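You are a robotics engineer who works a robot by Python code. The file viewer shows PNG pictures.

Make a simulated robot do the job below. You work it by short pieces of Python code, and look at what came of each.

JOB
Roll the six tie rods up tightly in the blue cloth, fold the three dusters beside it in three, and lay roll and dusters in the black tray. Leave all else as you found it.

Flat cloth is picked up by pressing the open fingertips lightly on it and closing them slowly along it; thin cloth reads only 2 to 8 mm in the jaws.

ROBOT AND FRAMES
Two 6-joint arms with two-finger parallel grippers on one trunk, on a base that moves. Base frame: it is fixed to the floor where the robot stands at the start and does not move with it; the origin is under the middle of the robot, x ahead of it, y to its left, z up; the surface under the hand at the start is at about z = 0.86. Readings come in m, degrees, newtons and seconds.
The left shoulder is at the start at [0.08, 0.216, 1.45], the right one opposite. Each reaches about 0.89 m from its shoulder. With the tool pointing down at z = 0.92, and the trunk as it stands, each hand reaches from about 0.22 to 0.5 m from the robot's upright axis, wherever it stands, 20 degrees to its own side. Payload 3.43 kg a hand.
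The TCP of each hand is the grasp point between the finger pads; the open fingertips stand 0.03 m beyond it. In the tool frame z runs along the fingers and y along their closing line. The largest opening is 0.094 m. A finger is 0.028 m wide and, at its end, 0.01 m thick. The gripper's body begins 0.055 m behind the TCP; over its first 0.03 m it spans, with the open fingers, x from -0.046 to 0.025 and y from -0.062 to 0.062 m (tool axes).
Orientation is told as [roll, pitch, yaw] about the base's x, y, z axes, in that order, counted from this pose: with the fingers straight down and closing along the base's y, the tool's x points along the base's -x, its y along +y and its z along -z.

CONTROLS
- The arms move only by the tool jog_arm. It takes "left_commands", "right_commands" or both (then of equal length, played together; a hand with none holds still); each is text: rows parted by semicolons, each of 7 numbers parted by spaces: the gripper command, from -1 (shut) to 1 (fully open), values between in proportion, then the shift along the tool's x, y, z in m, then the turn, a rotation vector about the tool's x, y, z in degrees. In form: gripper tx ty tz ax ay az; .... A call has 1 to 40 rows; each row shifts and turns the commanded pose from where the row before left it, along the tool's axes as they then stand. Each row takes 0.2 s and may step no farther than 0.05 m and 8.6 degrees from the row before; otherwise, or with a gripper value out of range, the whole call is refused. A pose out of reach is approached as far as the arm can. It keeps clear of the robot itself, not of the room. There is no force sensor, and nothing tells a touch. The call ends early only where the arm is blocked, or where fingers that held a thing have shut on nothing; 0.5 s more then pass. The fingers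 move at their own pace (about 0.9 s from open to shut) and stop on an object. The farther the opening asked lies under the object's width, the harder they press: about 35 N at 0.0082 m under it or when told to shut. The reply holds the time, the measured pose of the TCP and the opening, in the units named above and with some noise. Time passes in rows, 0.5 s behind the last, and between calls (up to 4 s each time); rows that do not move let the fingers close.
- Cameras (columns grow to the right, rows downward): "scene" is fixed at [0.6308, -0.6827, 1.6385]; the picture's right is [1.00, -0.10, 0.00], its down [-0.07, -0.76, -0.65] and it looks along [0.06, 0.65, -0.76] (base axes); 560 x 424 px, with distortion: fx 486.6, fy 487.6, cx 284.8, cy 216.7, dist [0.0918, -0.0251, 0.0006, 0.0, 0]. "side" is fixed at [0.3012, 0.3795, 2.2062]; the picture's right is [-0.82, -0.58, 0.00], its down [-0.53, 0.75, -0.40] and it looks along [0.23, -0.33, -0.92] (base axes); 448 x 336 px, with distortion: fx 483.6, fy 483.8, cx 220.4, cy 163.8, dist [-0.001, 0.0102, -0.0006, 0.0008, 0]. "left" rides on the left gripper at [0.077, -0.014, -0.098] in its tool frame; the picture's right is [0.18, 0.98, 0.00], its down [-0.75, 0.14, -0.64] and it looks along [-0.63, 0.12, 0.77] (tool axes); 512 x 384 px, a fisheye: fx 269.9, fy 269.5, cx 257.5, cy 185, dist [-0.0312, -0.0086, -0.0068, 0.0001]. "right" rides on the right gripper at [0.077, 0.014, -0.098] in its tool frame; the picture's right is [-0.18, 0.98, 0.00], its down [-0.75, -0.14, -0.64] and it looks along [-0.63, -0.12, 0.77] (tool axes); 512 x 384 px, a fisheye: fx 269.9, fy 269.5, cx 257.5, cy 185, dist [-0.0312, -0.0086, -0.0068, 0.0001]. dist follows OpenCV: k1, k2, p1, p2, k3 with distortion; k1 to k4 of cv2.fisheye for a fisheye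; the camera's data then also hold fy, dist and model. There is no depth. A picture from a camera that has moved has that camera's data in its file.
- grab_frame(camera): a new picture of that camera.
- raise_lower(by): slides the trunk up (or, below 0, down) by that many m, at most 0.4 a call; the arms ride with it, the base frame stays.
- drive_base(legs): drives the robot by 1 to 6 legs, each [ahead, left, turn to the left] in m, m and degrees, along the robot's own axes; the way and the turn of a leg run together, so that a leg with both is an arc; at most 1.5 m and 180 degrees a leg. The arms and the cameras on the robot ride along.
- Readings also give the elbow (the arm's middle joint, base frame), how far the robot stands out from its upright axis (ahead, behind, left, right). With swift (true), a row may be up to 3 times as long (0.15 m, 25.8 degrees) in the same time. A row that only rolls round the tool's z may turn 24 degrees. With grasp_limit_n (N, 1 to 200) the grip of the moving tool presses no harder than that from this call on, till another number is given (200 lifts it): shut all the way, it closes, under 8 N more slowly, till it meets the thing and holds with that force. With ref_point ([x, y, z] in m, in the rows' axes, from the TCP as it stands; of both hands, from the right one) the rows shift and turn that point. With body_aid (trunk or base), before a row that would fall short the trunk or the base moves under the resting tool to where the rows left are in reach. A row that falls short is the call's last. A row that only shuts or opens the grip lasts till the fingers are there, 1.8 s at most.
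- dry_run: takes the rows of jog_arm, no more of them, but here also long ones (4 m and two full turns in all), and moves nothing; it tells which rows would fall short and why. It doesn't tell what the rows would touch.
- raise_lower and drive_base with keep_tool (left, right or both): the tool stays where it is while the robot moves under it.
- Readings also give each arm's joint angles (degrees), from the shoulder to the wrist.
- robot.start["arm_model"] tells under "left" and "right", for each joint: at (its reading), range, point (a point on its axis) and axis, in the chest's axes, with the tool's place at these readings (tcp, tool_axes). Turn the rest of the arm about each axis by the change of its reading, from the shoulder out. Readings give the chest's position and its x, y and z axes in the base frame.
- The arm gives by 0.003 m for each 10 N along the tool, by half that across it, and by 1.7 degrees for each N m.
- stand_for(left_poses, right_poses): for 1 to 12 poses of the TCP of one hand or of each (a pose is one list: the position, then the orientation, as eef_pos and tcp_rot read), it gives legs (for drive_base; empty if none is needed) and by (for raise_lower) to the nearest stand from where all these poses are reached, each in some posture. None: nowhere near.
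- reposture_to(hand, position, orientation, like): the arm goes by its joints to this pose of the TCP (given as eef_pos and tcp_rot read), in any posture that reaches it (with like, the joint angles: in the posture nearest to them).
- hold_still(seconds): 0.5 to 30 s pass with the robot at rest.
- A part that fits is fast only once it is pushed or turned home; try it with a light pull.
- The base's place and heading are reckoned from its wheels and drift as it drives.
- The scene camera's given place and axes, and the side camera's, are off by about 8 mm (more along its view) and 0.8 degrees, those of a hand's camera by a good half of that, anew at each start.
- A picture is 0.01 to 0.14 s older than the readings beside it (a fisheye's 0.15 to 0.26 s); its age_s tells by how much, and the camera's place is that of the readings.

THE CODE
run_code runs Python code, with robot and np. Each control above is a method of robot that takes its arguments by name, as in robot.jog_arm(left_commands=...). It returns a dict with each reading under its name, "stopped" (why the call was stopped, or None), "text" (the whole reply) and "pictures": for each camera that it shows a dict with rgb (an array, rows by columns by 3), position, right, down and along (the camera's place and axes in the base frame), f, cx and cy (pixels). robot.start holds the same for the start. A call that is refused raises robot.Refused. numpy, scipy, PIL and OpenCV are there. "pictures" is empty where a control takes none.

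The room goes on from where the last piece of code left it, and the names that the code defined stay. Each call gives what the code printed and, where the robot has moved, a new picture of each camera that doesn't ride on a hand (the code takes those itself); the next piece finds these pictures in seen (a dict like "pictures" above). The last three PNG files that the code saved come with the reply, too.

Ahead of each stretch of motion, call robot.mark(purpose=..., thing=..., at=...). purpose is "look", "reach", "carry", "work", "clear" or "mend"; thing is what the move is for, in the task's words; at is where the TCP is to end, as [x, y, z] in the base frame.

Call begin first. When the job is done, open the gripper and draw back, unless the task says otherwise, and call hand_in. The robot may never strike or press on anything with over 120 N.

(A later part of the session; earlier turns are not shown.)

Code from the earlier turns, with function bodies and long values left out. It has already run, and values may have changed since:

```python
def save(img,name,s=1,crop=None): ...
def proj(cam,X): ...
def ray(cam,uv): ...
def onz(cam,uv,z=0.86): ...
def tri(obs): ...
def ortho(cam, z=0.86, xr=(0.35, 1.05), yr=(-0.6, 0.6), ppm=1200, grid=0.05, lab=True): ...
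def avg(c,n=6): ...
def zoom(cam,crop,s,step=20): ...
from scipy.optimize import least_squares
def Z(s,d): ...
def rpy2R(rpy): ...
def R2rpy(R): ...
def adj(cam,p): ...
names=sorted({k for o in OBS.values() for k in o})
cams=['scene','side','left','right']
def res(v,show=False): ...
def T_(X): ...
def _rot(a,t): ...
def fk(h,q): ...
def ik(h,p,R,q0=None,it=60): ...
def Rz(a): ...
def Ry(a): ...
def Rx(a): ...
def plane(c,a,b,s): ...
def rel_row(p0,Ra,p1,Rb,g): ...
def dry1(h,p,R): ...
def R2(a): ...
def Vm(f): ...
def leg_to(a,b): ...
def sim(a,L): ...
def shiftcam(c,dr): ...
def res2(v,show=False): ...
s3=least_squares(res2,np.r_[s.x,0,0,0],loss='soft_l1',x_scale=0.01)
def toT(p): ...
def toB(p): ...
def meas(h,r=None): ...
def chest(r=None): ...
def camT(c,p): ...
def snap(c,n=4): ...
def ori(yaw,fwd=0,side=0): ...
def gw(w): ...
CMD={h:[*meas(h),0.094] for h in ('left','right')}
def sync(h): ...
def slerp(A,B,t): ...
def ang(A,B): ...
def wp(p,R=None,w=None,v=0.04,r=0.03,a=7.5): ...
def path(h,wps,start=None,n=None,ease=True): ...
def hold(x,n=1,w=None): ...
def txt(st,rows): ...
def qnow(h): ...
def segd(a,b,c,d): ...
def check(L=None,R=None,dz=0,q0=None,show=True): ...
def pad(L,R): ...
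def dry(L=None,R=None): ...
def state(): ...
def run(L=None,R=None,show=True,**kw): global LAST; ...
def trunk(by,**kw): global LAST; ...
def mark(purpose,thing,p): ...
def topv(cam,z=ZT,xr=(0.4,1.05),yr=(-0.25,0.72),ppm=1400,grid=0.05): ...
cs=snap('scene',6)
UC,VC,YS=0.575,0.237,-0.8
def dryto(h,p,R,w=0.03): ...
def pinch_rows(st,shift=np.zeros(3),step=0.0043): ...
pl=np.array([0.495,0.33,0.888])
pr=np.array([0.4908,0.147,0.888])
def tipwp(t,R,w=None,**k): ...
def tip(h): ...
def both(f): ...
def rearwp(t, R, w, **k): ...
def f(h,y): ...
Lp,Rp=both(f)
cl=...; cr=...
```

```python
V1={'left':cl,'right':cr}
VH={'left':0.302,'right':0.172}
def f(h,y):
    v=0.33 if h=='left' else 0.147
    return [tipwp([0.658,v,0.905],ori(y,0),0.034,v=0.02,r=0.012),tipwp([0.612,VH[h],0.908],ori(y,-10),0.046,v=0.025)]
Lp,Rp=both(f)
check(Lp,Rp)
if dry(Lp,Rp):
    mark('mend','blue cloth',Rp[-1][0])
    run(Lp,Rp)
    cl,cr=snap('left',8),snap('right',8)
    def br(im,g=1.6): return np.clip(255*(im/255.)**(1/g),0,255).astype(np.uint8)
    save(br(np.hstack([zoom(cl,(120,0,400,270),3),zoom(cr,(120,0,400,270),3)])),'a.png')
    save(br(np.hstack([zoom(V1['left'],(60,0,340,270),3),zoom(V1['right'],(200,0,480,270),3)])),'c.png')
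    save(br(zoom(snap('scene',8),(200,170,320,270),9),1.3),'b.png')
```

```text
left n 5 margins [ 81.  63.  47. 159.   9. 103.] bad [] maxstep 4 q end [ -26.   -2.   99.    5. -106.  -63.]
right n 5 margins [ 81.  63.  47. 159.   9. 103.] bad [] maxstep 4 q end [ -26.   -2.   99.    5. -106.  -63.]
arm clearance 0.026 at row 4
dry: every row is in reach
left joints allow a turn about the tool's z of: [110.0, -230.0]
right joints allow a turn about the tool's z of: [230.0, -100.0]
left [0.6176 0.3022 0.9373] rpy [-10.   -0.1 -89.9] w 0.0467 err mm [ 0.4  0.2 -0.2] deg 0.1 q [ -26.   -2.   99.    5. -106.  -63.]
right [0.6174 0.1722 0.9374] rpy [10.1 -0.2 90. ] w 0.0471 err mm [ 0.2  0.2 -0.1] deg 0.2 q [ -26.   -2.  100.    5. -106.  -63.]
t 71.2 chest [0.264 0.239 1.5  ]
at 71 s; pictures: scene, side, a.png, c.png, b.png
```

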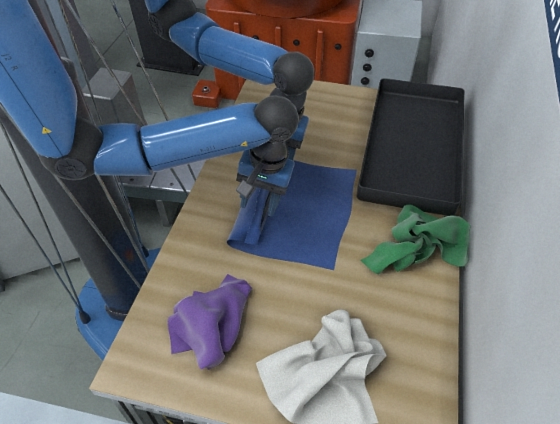

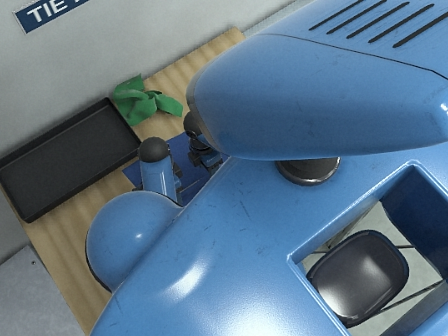

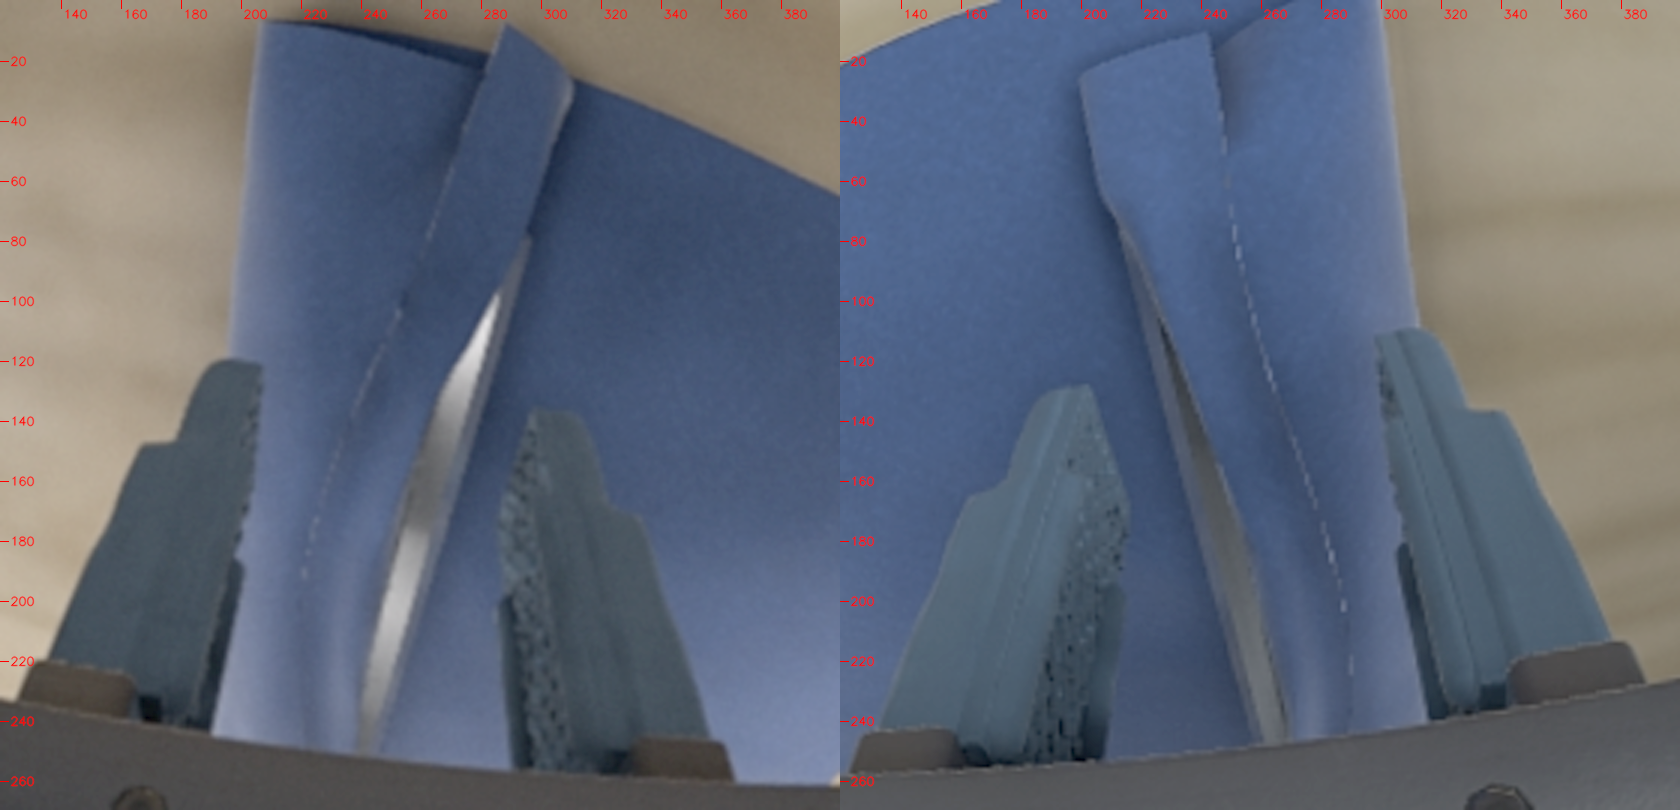

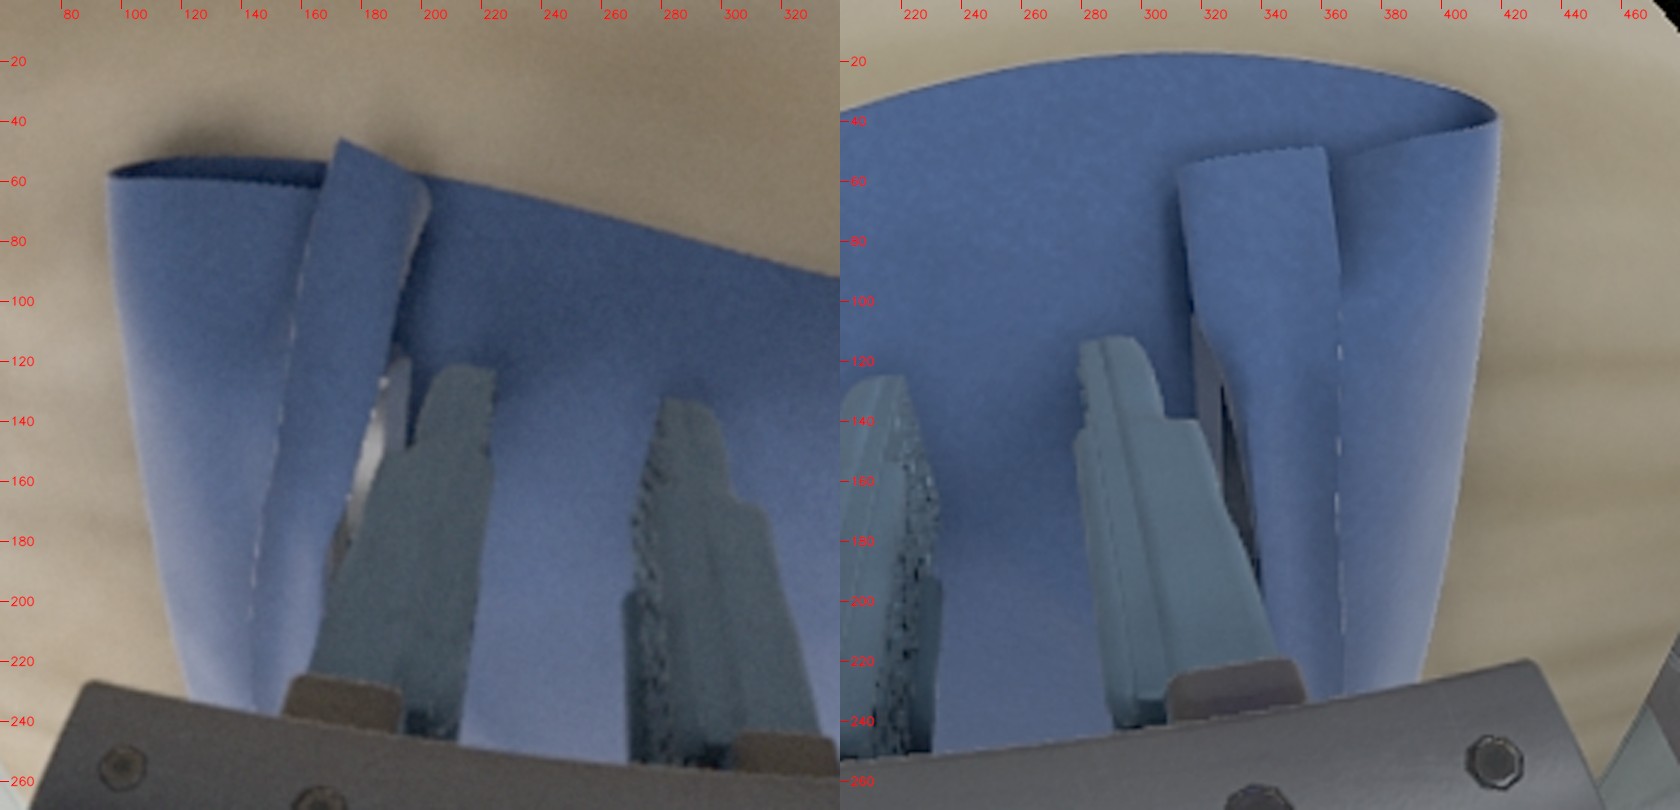

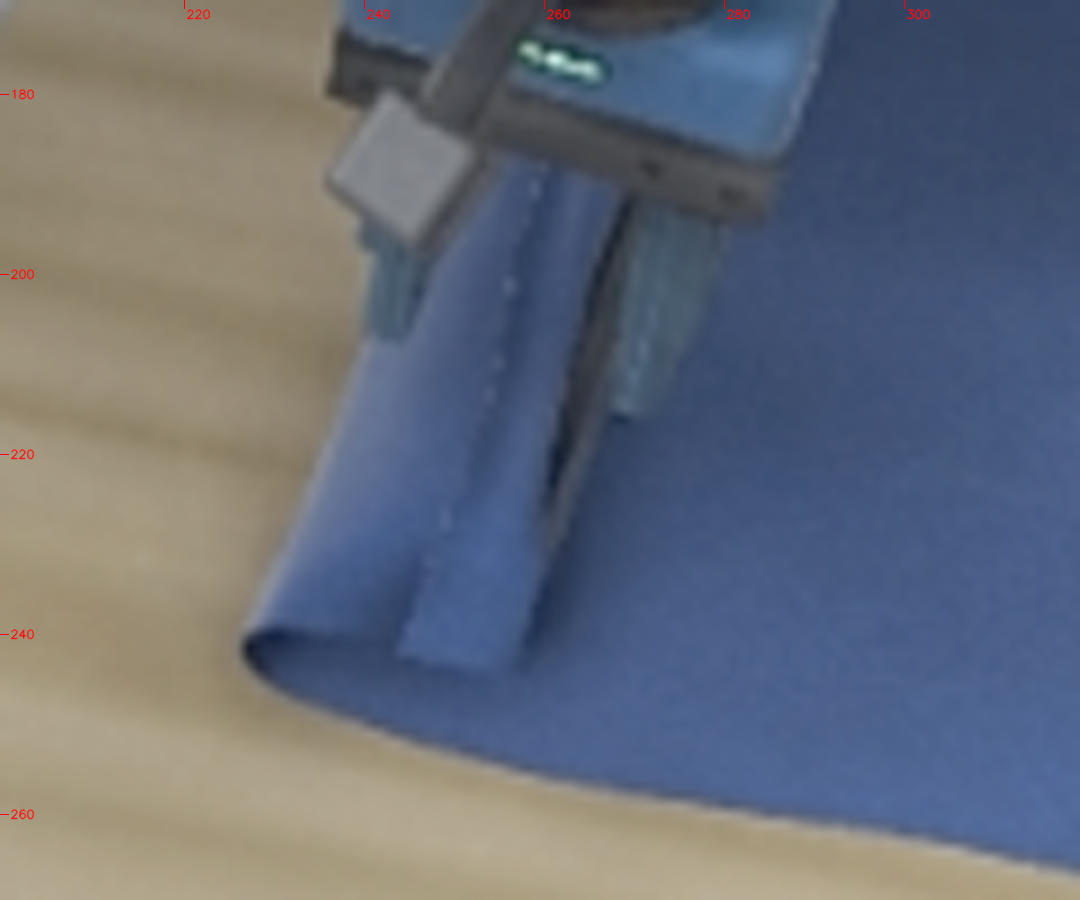

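```python
def px(pts,x0,y0,s,off=0): return (np.array(pts,float)-[off,0])/s-0.5+[x0,y0]
def curve3(c2,p2,c1,p1,zr=(0.855,0.92)):
    D=np.vstack([np.linspace(a,b,60) for a,b in zip(p1,p1[1:])]);out=[]
    for uv in p2:
        zs=np.linspace(*zr,260);X=np.array([onz(c2,uv,z) for z in zs]);q=proj(c1,X)
        d=np.linalg.norm(q[:,None]-D[None],axis=2).min(1);j=d.argmin();out.append(np.r_[X[j],d[j]])
    return np.array(out).round(4)
print('L edge\n',curve3(cl,px([(507,24),(455,160),(402,305),(355,415),(320,505),(303,580)],120,0,3),V1['left'],px([(341,139),(315,205),(294,330),(278,440),(256,555),(252,690)],60,0,3)))
print('L fold\n',curve3(cl,px([(574,92),(528,235),(497,292),(440,400),(405,480),(385,560)],120,0,3),V1['left'],px([(430,200),(395,320),(378,390),(350,480),(330,560)],60,0,3)))
print('R edge\n',curve3(cr,px([(1208,32),(1225,140),(1235,240),(1255,330),(1290,440),(1325,535),(1345,610)],120,0,3,840),V1['right'],px([(1325,147),(1338,260),(1341,350),(1339,450),(1339,550),(1342,680)],200,0,3,840)))
print('R fold\n',curve3(cr,px([(1080,78),(1105,195),(1160,290),(1205,410),(1250,540)],120,0,3,840),V1['right'],px([(1180,170),(1192,310),(1220,380),(1245,470),(1260,570)],200,0,3,840)))
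print('L rear\n',curve3(cl,px([(260,25),(240,200),(230,330)],120,0,3),V1['left'],px([(107,175),(122,350),(150,520),(188,690)],60,0,3)))
print('R rear\n',curve3(cr,px([(1385,40),(1400,180),(1418,310)],120,0,3,840),V1['right'],px([(1498,120),(1478,300),(1450,500),(1420,670)],200,0,3,840)))
```

```text
L edge
 [[0.614  0.38   0.8701 0.8362]
 [0.6109 0.3515 0.8798 0.1756]
 [0.6072 0.3215 0.8851 0.1463]
 [0.6023 0.2961 0.8881 0.1931]
 [0.5968 0.2667 0.8829 0.0657]
 [0.5936 0.2348 0.8753 5.7505]]
L fold
 [[ 0.6295  0.3691  0.8653  1.4681]
 [ 0.6274  0.3414  0.8841  0.0393]
 [ 0.6245  0.3283  0.8836  0.1185]
 [ 0.6187  0.3023  0.8844  0.0812]
 [ 0.6134  0.2603  0.855  12.3787]
 [ 0.6127  0.2315  0.855  35.4656]]
R edge
 [[ 0.6006  0.108   0.8668  0.6988]
 [ 0.603   0.1293  0.8766  0.0959]
 [ 0.6061  0.1466  0.8861  0.028 ]
 [ 0.6061  0.1645  0.8879  0.1008]
 [ 0.6034  0.1909  0.8869  0.1461]
 [ 0.5991  0.2194  0.8846  0.1799]
 [ 0.5922  0.2736  0.855  13.6886]]
R fold
 [[ 0.6263  0.1114  0.8635  0.1363]
 [ 0.6273  0.1363  0.8665  0.0701]
 [ 0.6214  0.1596  0.8663  0.044 ]
 [ 0.6186  0.1854  0.8753  0.1049]
 [ 0.6151  0.2385  0.855  25.5444]]
L rear
 [[0.5646 0.3714 0.8668 0.0335]
 [0.5654 0.3309 0.8665 0.1184]
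 [0.5661 0.2984 0.8668 0.148 ]]
R rear
 [[0.5659 0.1154 0.8658 0.3045]
 [0.5662 0.1475 0.8633 0.4051]
 [0.5635 0.182  0.8575 0.0842]]
at 71 s; pictures: none, as the robot has not moved
```

```python
ZT=0.860
dz={n:(0.0 if n[0]=='t' else 0.001 if n[0]=='c' else 0.006 if n[0].isupper() else 0.002) for n in names}
def res3(v): return np.r_[res2(v),(v[24]-0.860)/0.0002,(v[-3:]-s3.x[-3:])/[0.0005,0.0005,0.0005]]
s4=least_squares(res3,s3.x,loss='soft_l1',x_scale=0.01)
print(s3.cost,s4.cost)
CAL={c:s4.x[6*i:6*i+6].copy() for i,c in enumerate(cams)}
for c in cams: print(c,(CAL[c][:3]*1000).round(1),np.degrees(CAL[c][3:]).round(2))
def topv(cam,z=None,xr=(0.4,1.05),yr=(-0.25,0.72),ppm=1400,grid=0.05): return ortho(cam,ZT if z is None else z,xr,yr,ppm,grid)
def f(h,y):
    return [tipwp([0.588,VH[h],0.897],ori(y,0),0.008,v=0.012,r=0.005),tipwp([0.586,VH[h],0.8858],ori(y,0),v=0.005)]
Lp,Rp=both(f)
check(Lp,Rp)
if dry(Lp,Rp):
    mark('work','blue cloth',Rp[-1][0]+[0.03,0,0])
    run(Lp,Rp)
    cl,cr=snap('left'),snap('right')
    save(br(np.hstack([zoom(cl,(120,0,400,270),3),zoom(cr,(120,0,400,270),3)])),'a.png')
    for i in range(3):
        r=robot.grab_frame(camera='left'); print([ (h,r.get(h+'_eef_pos')) for h in ('left','right')])
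```

```text
33.63490184353346 33.06762454344852
scene [ -0.3  -4.4 -13.7] [-0.56 -0.29 -0.1 ]
side [0.3 1.5 2.4] [-0.4   0.01  0.1 ]
left [ 4.7 -2.8 -0.6] [-0.7  -0.04  0.06]
right [-0.3  1.1  9.9] [0.06 0.41 0.14]
left n 6 margins [ 75.  55.  41. 160.  11. 110.] bad [] maxstep 4 q end [-32. -11. 105.   0. -94. -58.]
right n 6 margins [ 75.  55.  41. 160.  10. 109.] bad [] maxstep 4 q end [-32. -11. 105.   0. -94. -58.]
arm clearance 0.026 at row 3
dry: every row is in reach
left joints allow a turn about the tool's z of: [110.0, -230.0]
right joints allow a turn about the tool's z of: [230.0, -110.0]
left [0.586  0.3016 0.9161] rpy [  0.   -0.2 -90. ] w 0.0129 err mm [ 0.  -0.4  0.3] deg 0.2 q [-32. -11. 105.   0. -94. -58.]
right [0.5866 0.1725 0.9159] rpy [ 0.2  0.  90. ] w 0.0084 err mm [0.6 0.5 0.1] deg 0.2 q [-32. -11. 105.   0. -94. -58.]
t 73.4 chest [0.265 0.239 1.5  ]
[('left', None), ('right', None)]
[('left', None), ('right', None)]
[('left', None), ('right', None)]
at 74 s; pictures: scene, side, a.png
```

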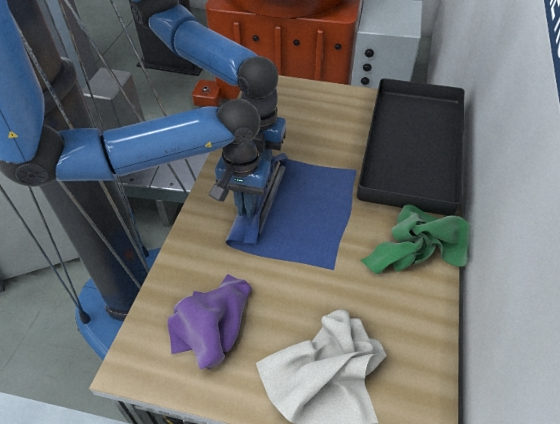

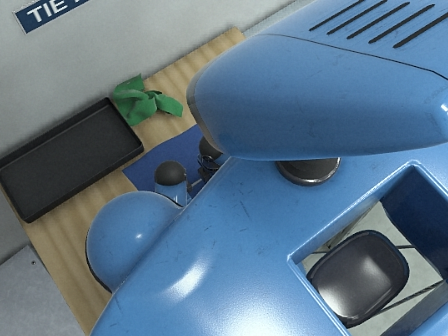

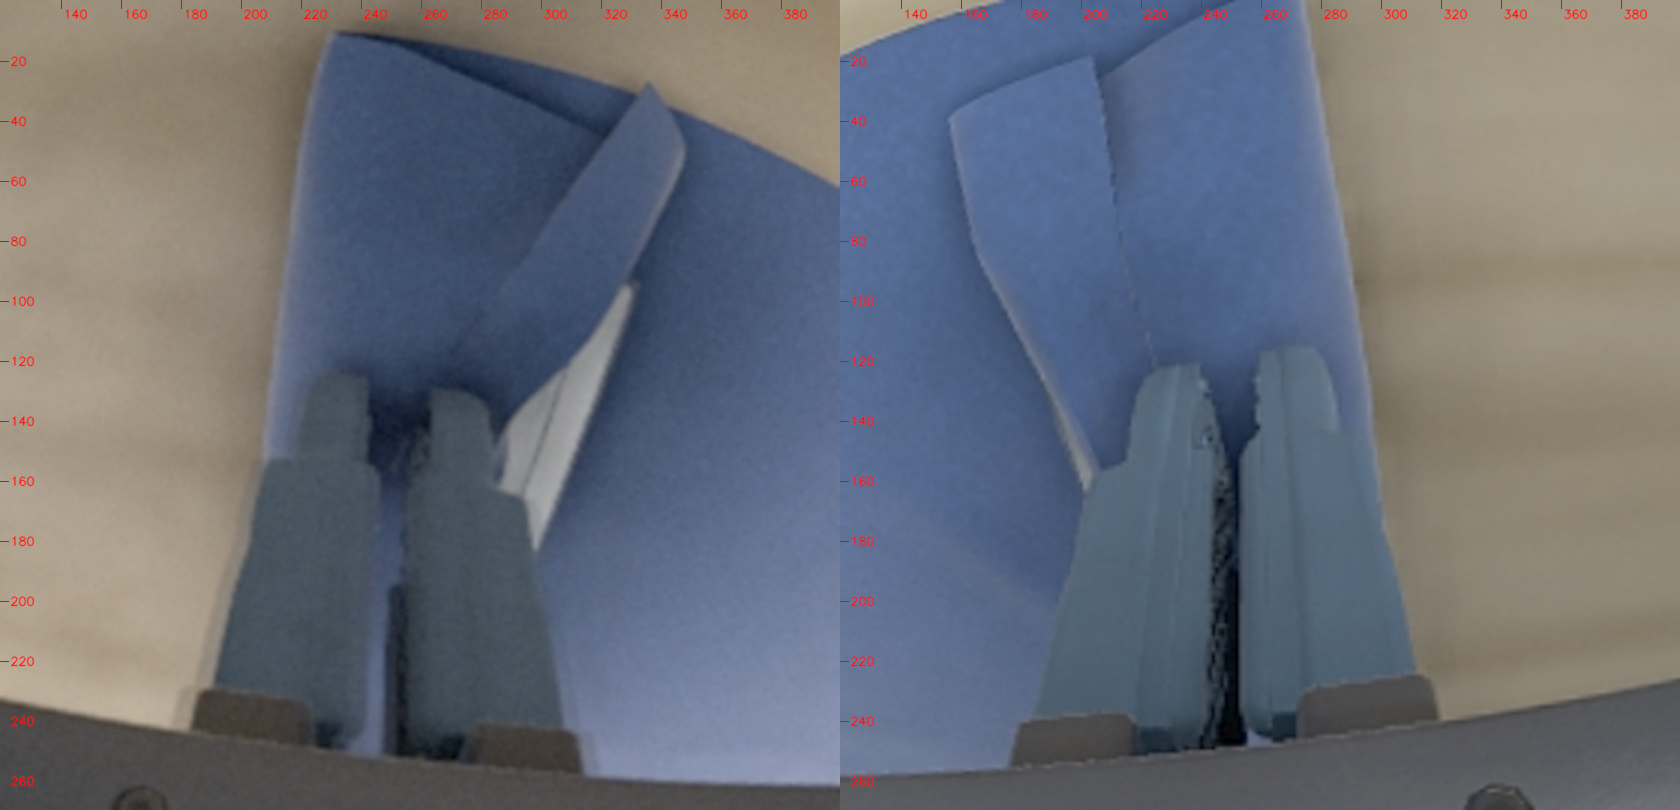

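```python
def f(h,y):
    return [tipwp([0.5865,VH[h],0.8851],ori(y,0),v=0.003,r=0.0003),tipwp([0.617,VH[h],0.8849],ori(y,0),v=0.006)]
Lp,Rp=both(f)
run(Lp,Rp)
cl,cr=snap('left'),snap('right')
save(br(np.hstack([zoom(cl,(120,0,400,270),3),zoom(cr,(120,0,400,270),3)])),'a.png')
save(br(zoom(snap('scene',8),(200,170,320,270),9),1.3),'b.png')
```

```text
left joints allow a turn about the tool's z of: [110.0, -230.0]
right joints allow a turn about the tool's z of: [230.0, -110.0]
left [0.6168 0.302  0.9154] rpy [ -0.1  -0.2 -90. ] w 0.008 err mm [-0.2 -0.   0.5] deg 0.2 q [-29.  -7. 101.   0. -94. -61.]
right [0.6175 0.1719 0.9152] rpy [ 0.3  0.  90. ] w 0.0084 err mm [ 0.5 -0.1  0.3] deg 0.3 q [-28.  -7. 101.   0. -94. -62.]
t 75.3 chest [0.264 0.239 1.5  ]
at 76 s; pictures: scene, side, a.png, b.png
```

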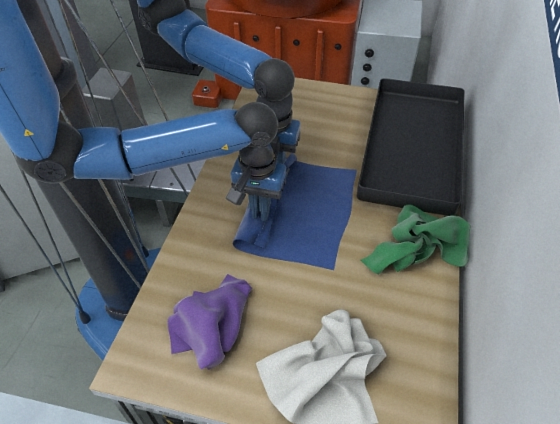

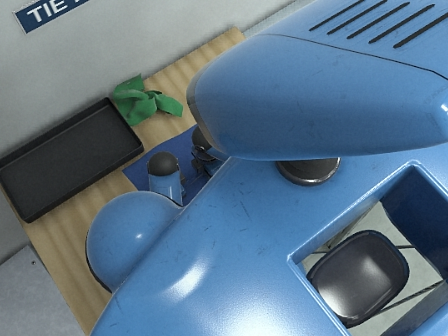

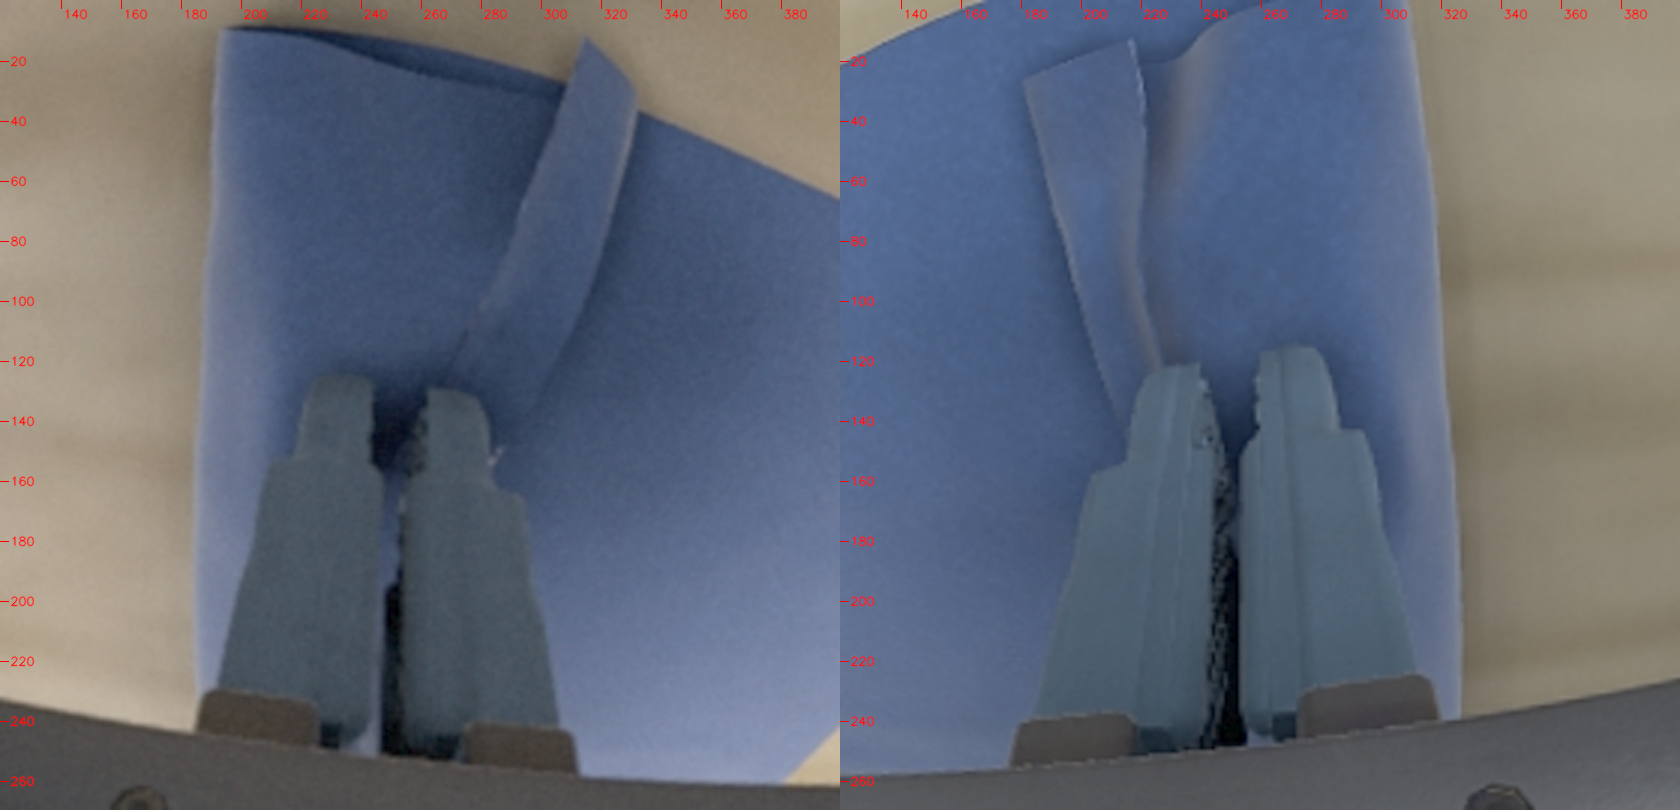

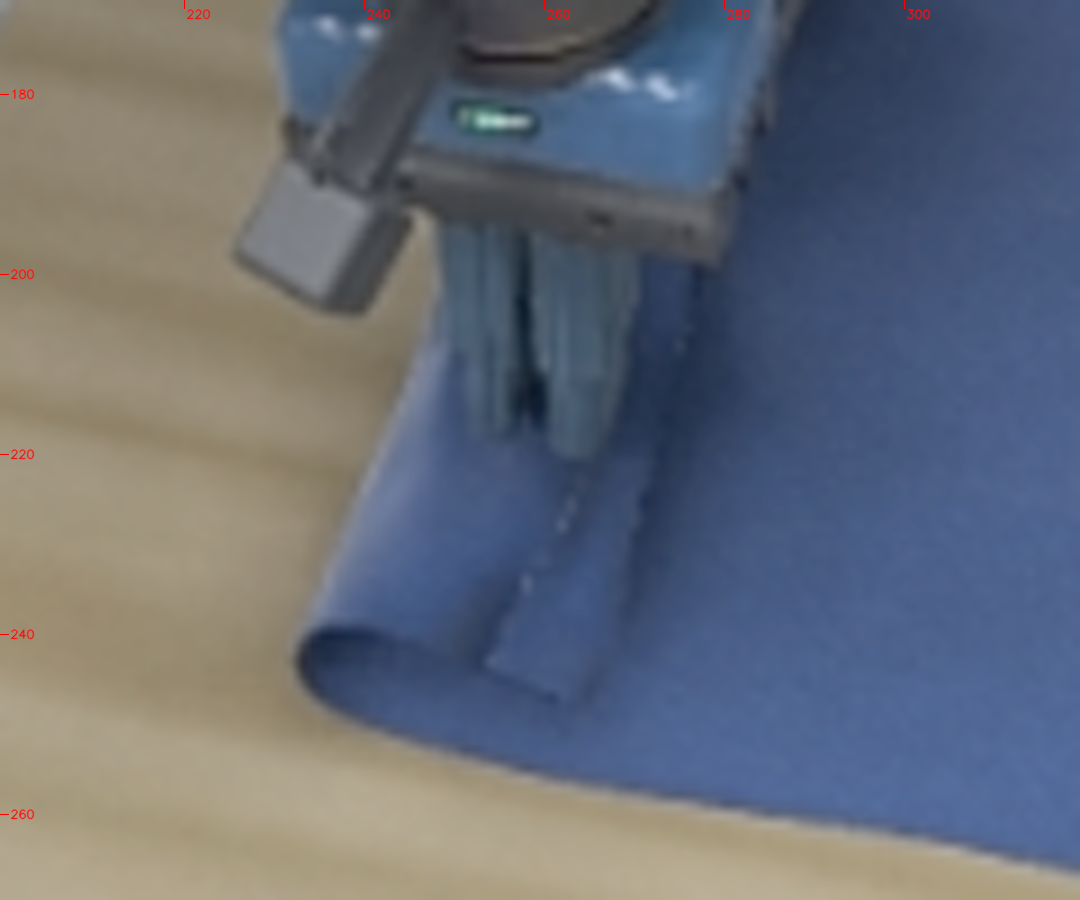

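```python
V1={'left':cl,'right':cr}
def f(h,y):
    return [tipwp([0.618,VH[h],0.899],ori(y,0),0.008,v=0.012,r=0.004),tipwp([0.610,VH[h],0.903],ori(y,0),0.086,v=0.012)]
Lp,Rp=both(f)
Lp+=hold(Lp[-1],2);Rp+=hold(Rp[-1],2)
mark('reach','blue cloth with tie rods',[0.61,VH['right'],0.892])
run(Lp,Rp)
cl,cr=snap('left',6),snap('right',6)
save(br(np.hstack([zoom(cl,(120,0,400,270),3),zoom(cr,(120,0,400,270),3)])),'a.png')
save(br(zoom(snap('scene',8),(200,170,320,270),9),1.3),'b.png')
save(br(np.hstack([topv(cl,0.867,(0.54,0.68),(0.22,0.40),4400,0.01),topv(cr,0.867,(0.54,0.68),(0.08,0.26),4400,0.01)])),'c.png')
```

```text
left joints allow a turn about the tool's z of: [110.0, -230.0]
right joints allow a turn about the tool's z of: [230.0, -110.0]
left [0.6101 0.3024 0.9326] rpy [  0.   -0.2 -89.9] w 0.0855 err mm [ 0.1  0.4 -0.4] deg 0.2 q [-30.  -8. 105.   0. -97. -60.]
right [0.6104 0.1721 0.9333] rpy [ 0.2  0.  90. ] w 0.0859 err mm [0.4 0.1 0.3] deg 0.2 q [-29.  -8. 105.   0. -97. -61.]
t 77.2 chest [0.265 0.239 1.5  ]
at 77 s; pictures: scene, side, a.png, b.png, c.png
```

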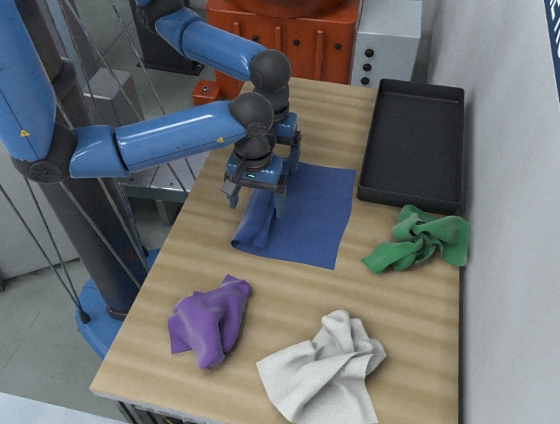

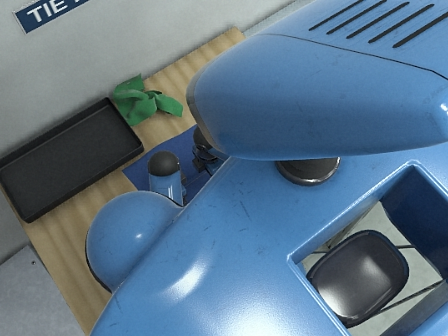

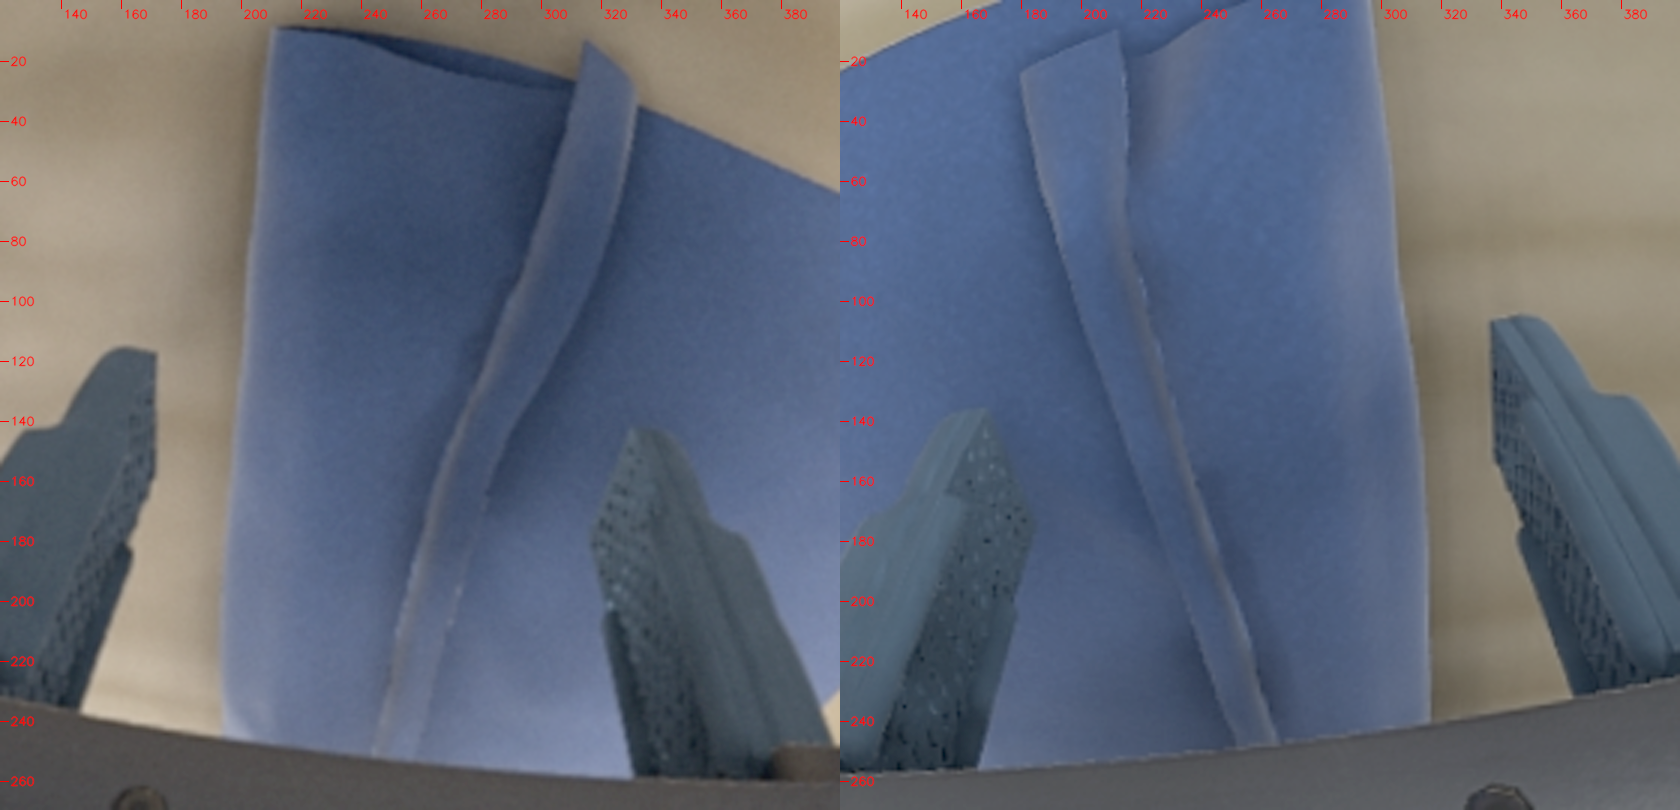

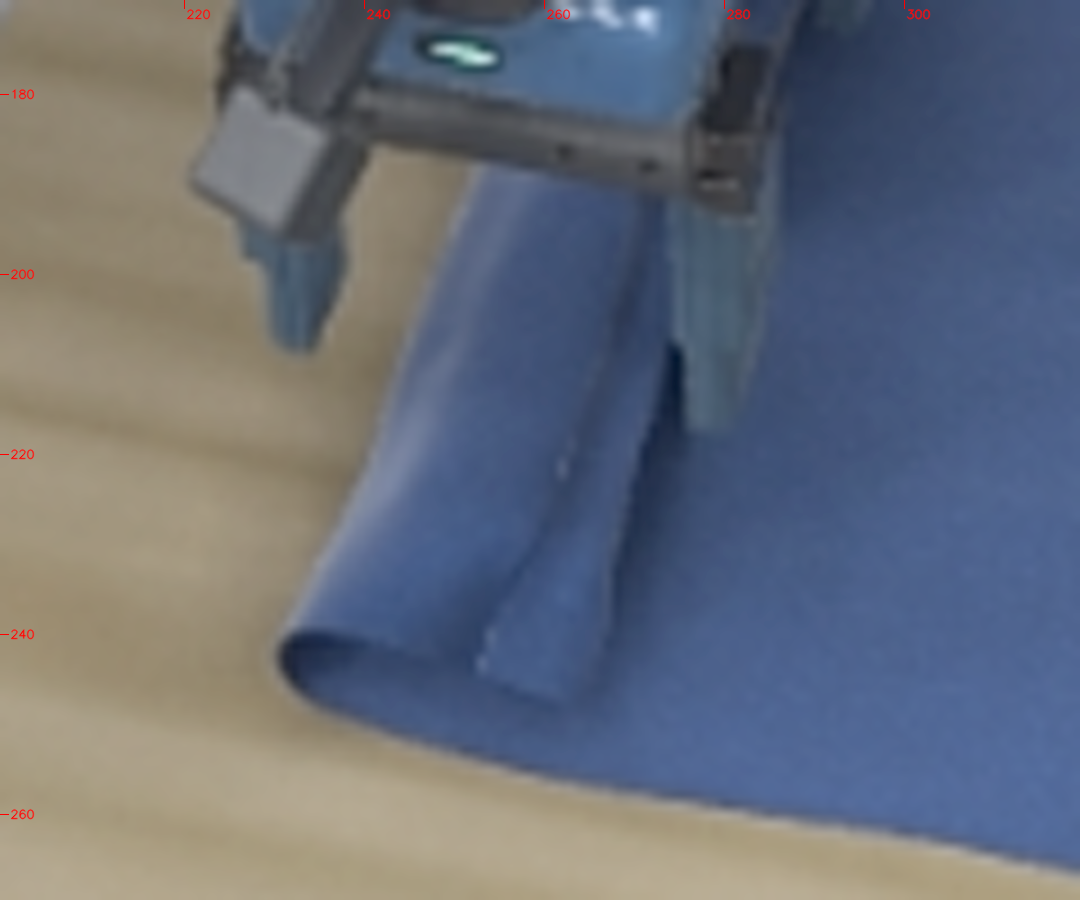

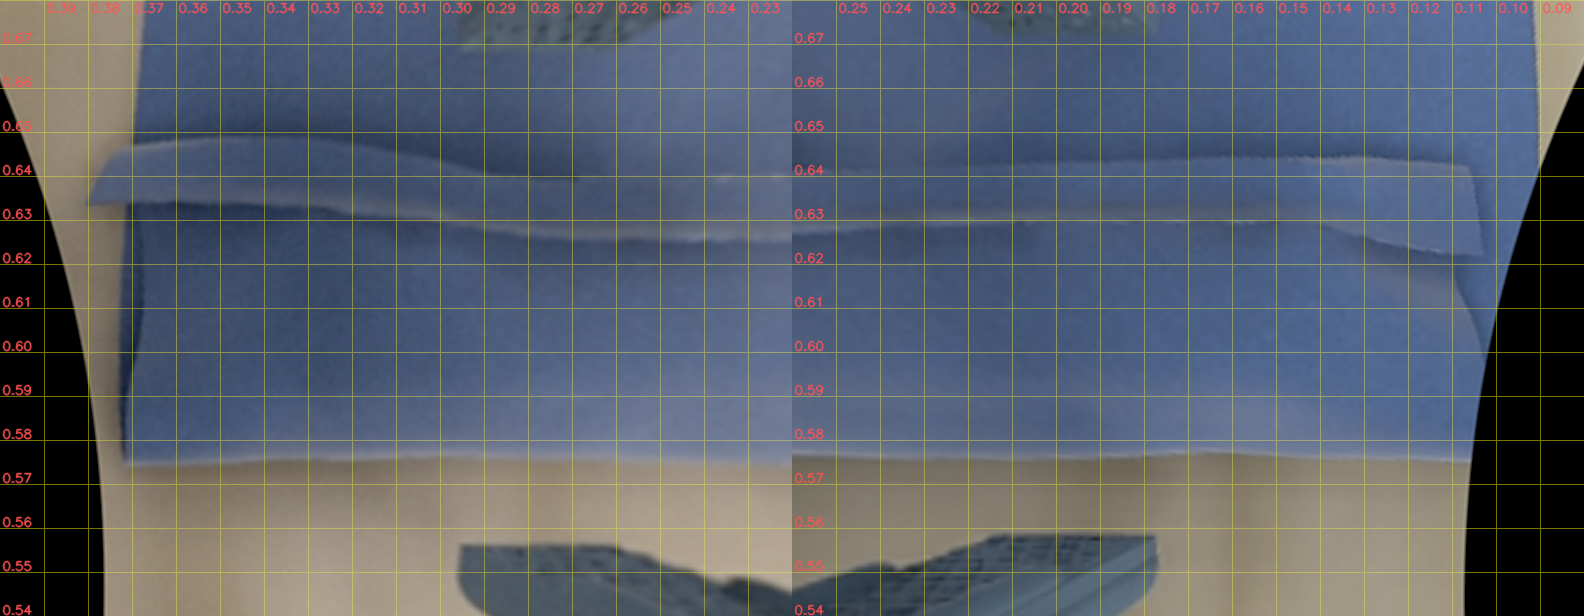

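```python
def rows2(fn):
    return [fn('left',-90),fn('right',90)]
def st(t,R,w): return [np.array(t,float)-0.03*R[:,2],R,w]
def f(h,y): return [tipwp([0.612,VH[h],0.875],ori(y+YS*0.5,0),0.082,v=0.016,r=0.002),tipwp([0.612,VH[h],0.8628],None or ori(y+YS*0.5,0),0.082,v=0.008)]
Lp,Rp=both(f)
seq=[(0.612,0.074),(0.612,0.066),(0.612,0.060),(0.611,0.055),(0.609,0.050),(0.6065,0.045),(0.604,0.040),(0.602,0.036),(0.601,0.036),(0.601,0.036)]
a,b=rows2(lambda h,y:[st([u,VH[h],0.8628],ori(y+YS*0.5,0),w) for u,w in seq])
Lp+=a;Rp+=b
check(Lp,Rp)
if dry(Lp,Rp):
    run(Lp,Rp,grasp_limit_n=15)
    def look(crop=(200,170,320,270)):
        global cl,cr,cs
        cl,cr,cs=snap('left',5),snap('right',5),snap('scene',6)
        save(br(np.hstack([zoom(cl,(120,0,400,270),3),zoom(cr,(120,0,400,270),3)])),'a.png')
        save(br(zoom(cs,crop,int(1080/(crop[2]-crop[0]))),1.3),'b.png')
    look()
```

```text
left n 15 margins [ 76.  57.  43. 164.  19. 111.] bad [] maxstep 3 q end [-31.  -9.  99.  -0. -90. -60.]
right n 15 margins [ 77.  57.  43. 164.  19. 111.] bad [] maxstep 3 q end [-30.  -9.  99.   0. -90. -59.]
arm clearance 0.026 at row 1
dry: every row is in reach
left joints allow a turn about the tool's z of: [110.0, -230.0]
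right joints allow a turn about the tool's z of: [230.0, -110.0]
left [0.6016 0.3019 0.8935] rpy [  0.1  -0.2 -90.2] w 0.0452 err mm [ 0.6 -0.1  0.7] deg 0.3 q [-31.  -9.  99.   0. -90. -60.]
right [0.6015 0.1721 0.8937] rpy [ 0.2  0.  89.7] w 0.0452 err mm [0.5 0.1 0.9] deg 0.2 q [-30.  -9.  99.   0. -90. -60.]
t 82.1 chest [0.265 0.239 1.5  ]
at 88 s; pictures: scene, side, a.png, b.png
```

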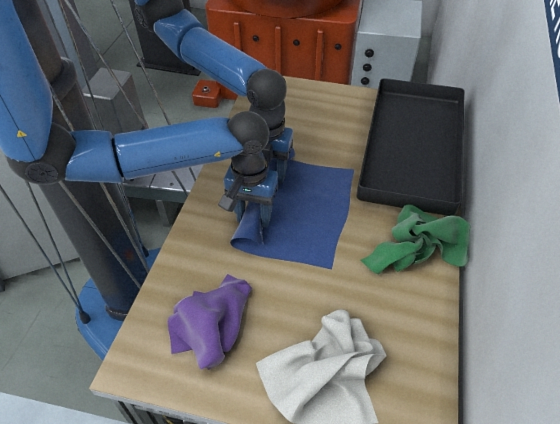

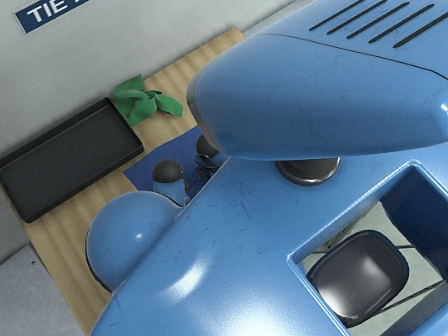

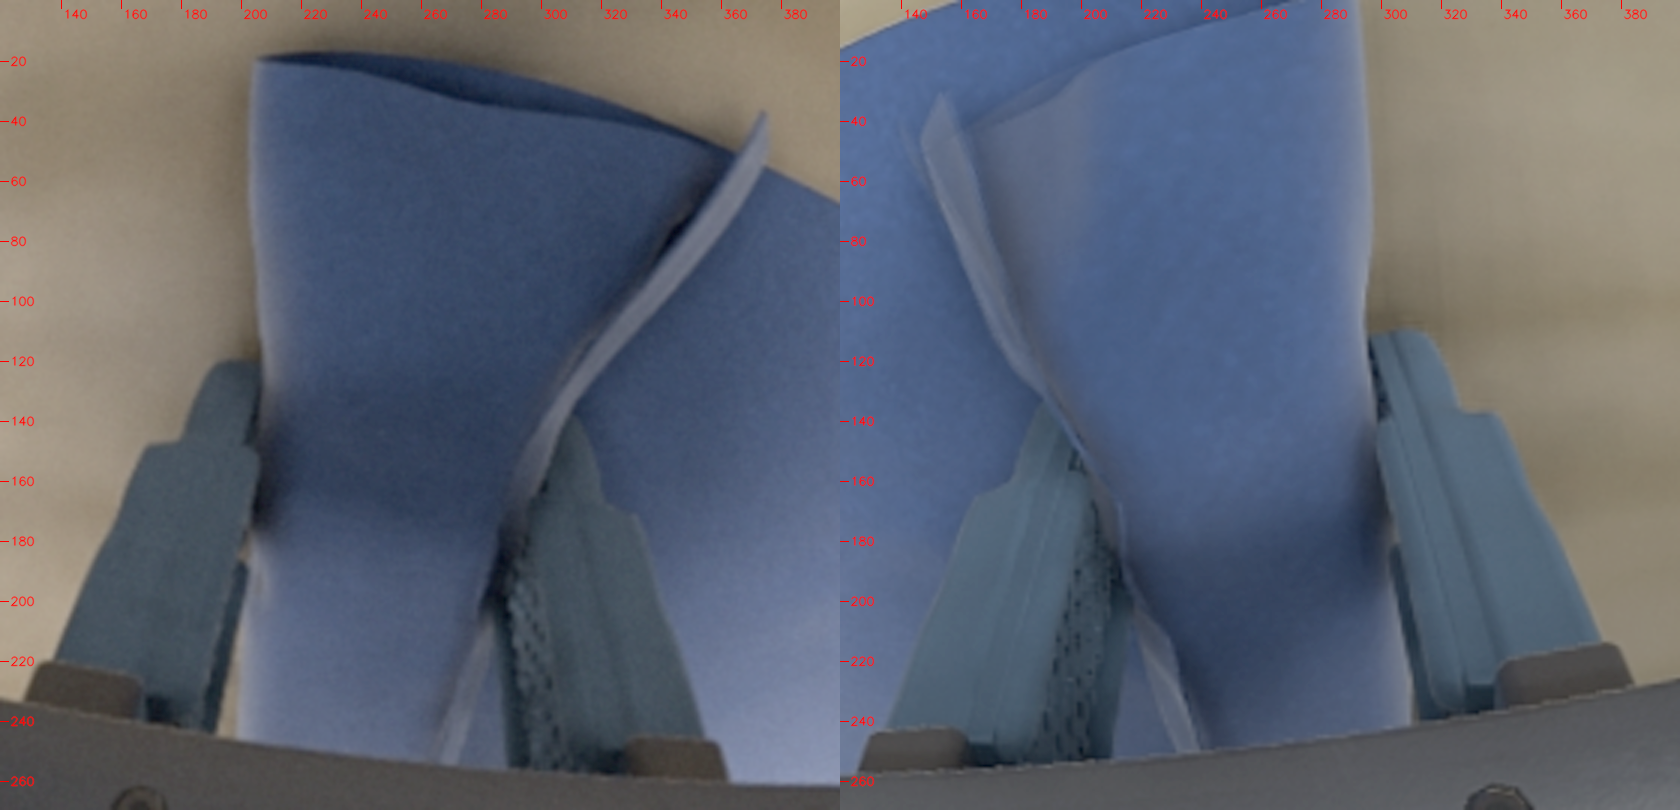

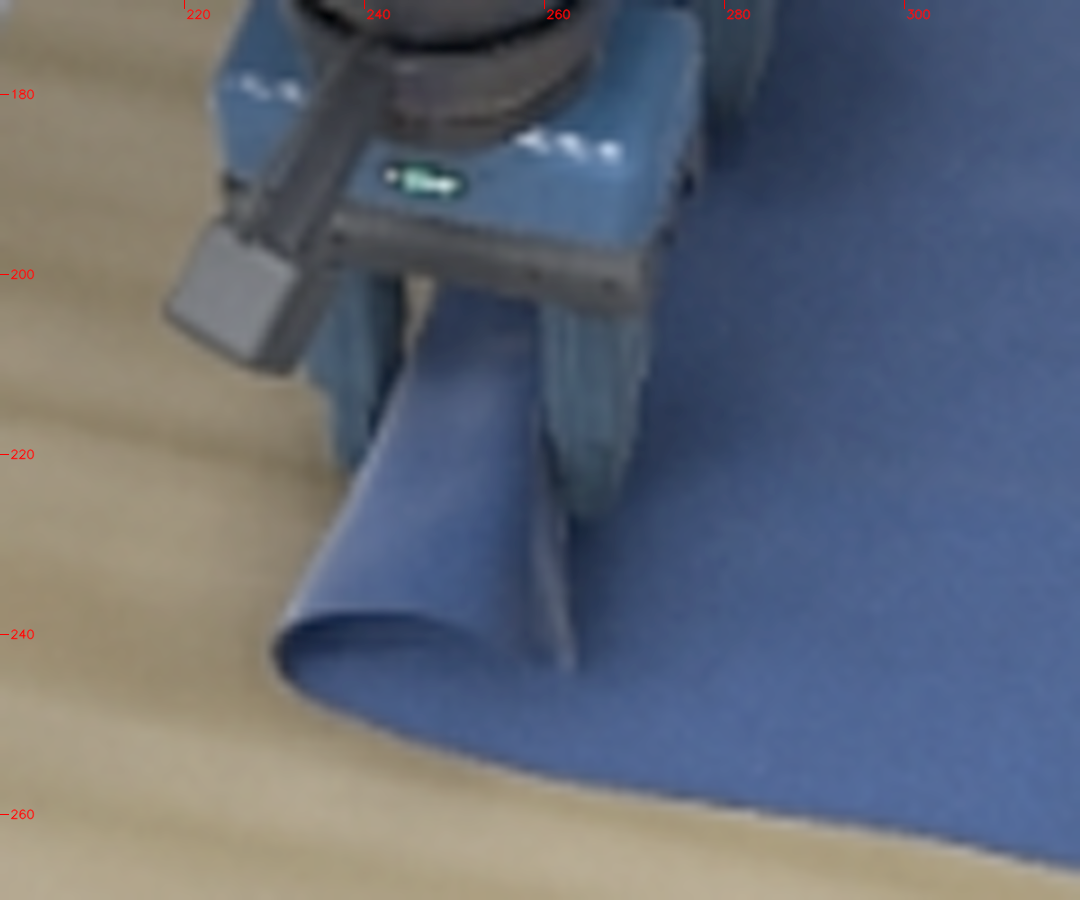

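```python
a,b=rows2(lambda h,y:[st([u,VH[h],0.8628],ori(y+YS*0.5,0),w) for u,w in [(0.600,0.032),(0.599,0.027),(0.598,0.027),(0.598,0.027)]])
run(a,b,grasp_limit_n=32)
look()
```

```text
left joints allow a turn about the tool's z of: [110.0, -230.0]
right joints allow a turn about the tool's z of: [230.0, -110.0]
left [0.5982 0.302  0.893 ] rpy [ -0.2   0.3 -90.3] w 0.0331 err mm [0.2 0.  0.2] deg 0.4 q [-31.  -9.  99.  -0. -90. -59.]
right [0.5981 0.172  0.8929] rpy [ 0.3 -0.1 89.8] w 0.0327 err mm [0.1 0.  0.1] deg 0.4 q [-30.  -9.  99.   0. -90. -60.]
t 91.4 chest [0.264 0.239 1.5  ]
at 92 s; pictures: scene, side, a.png, b.png
```

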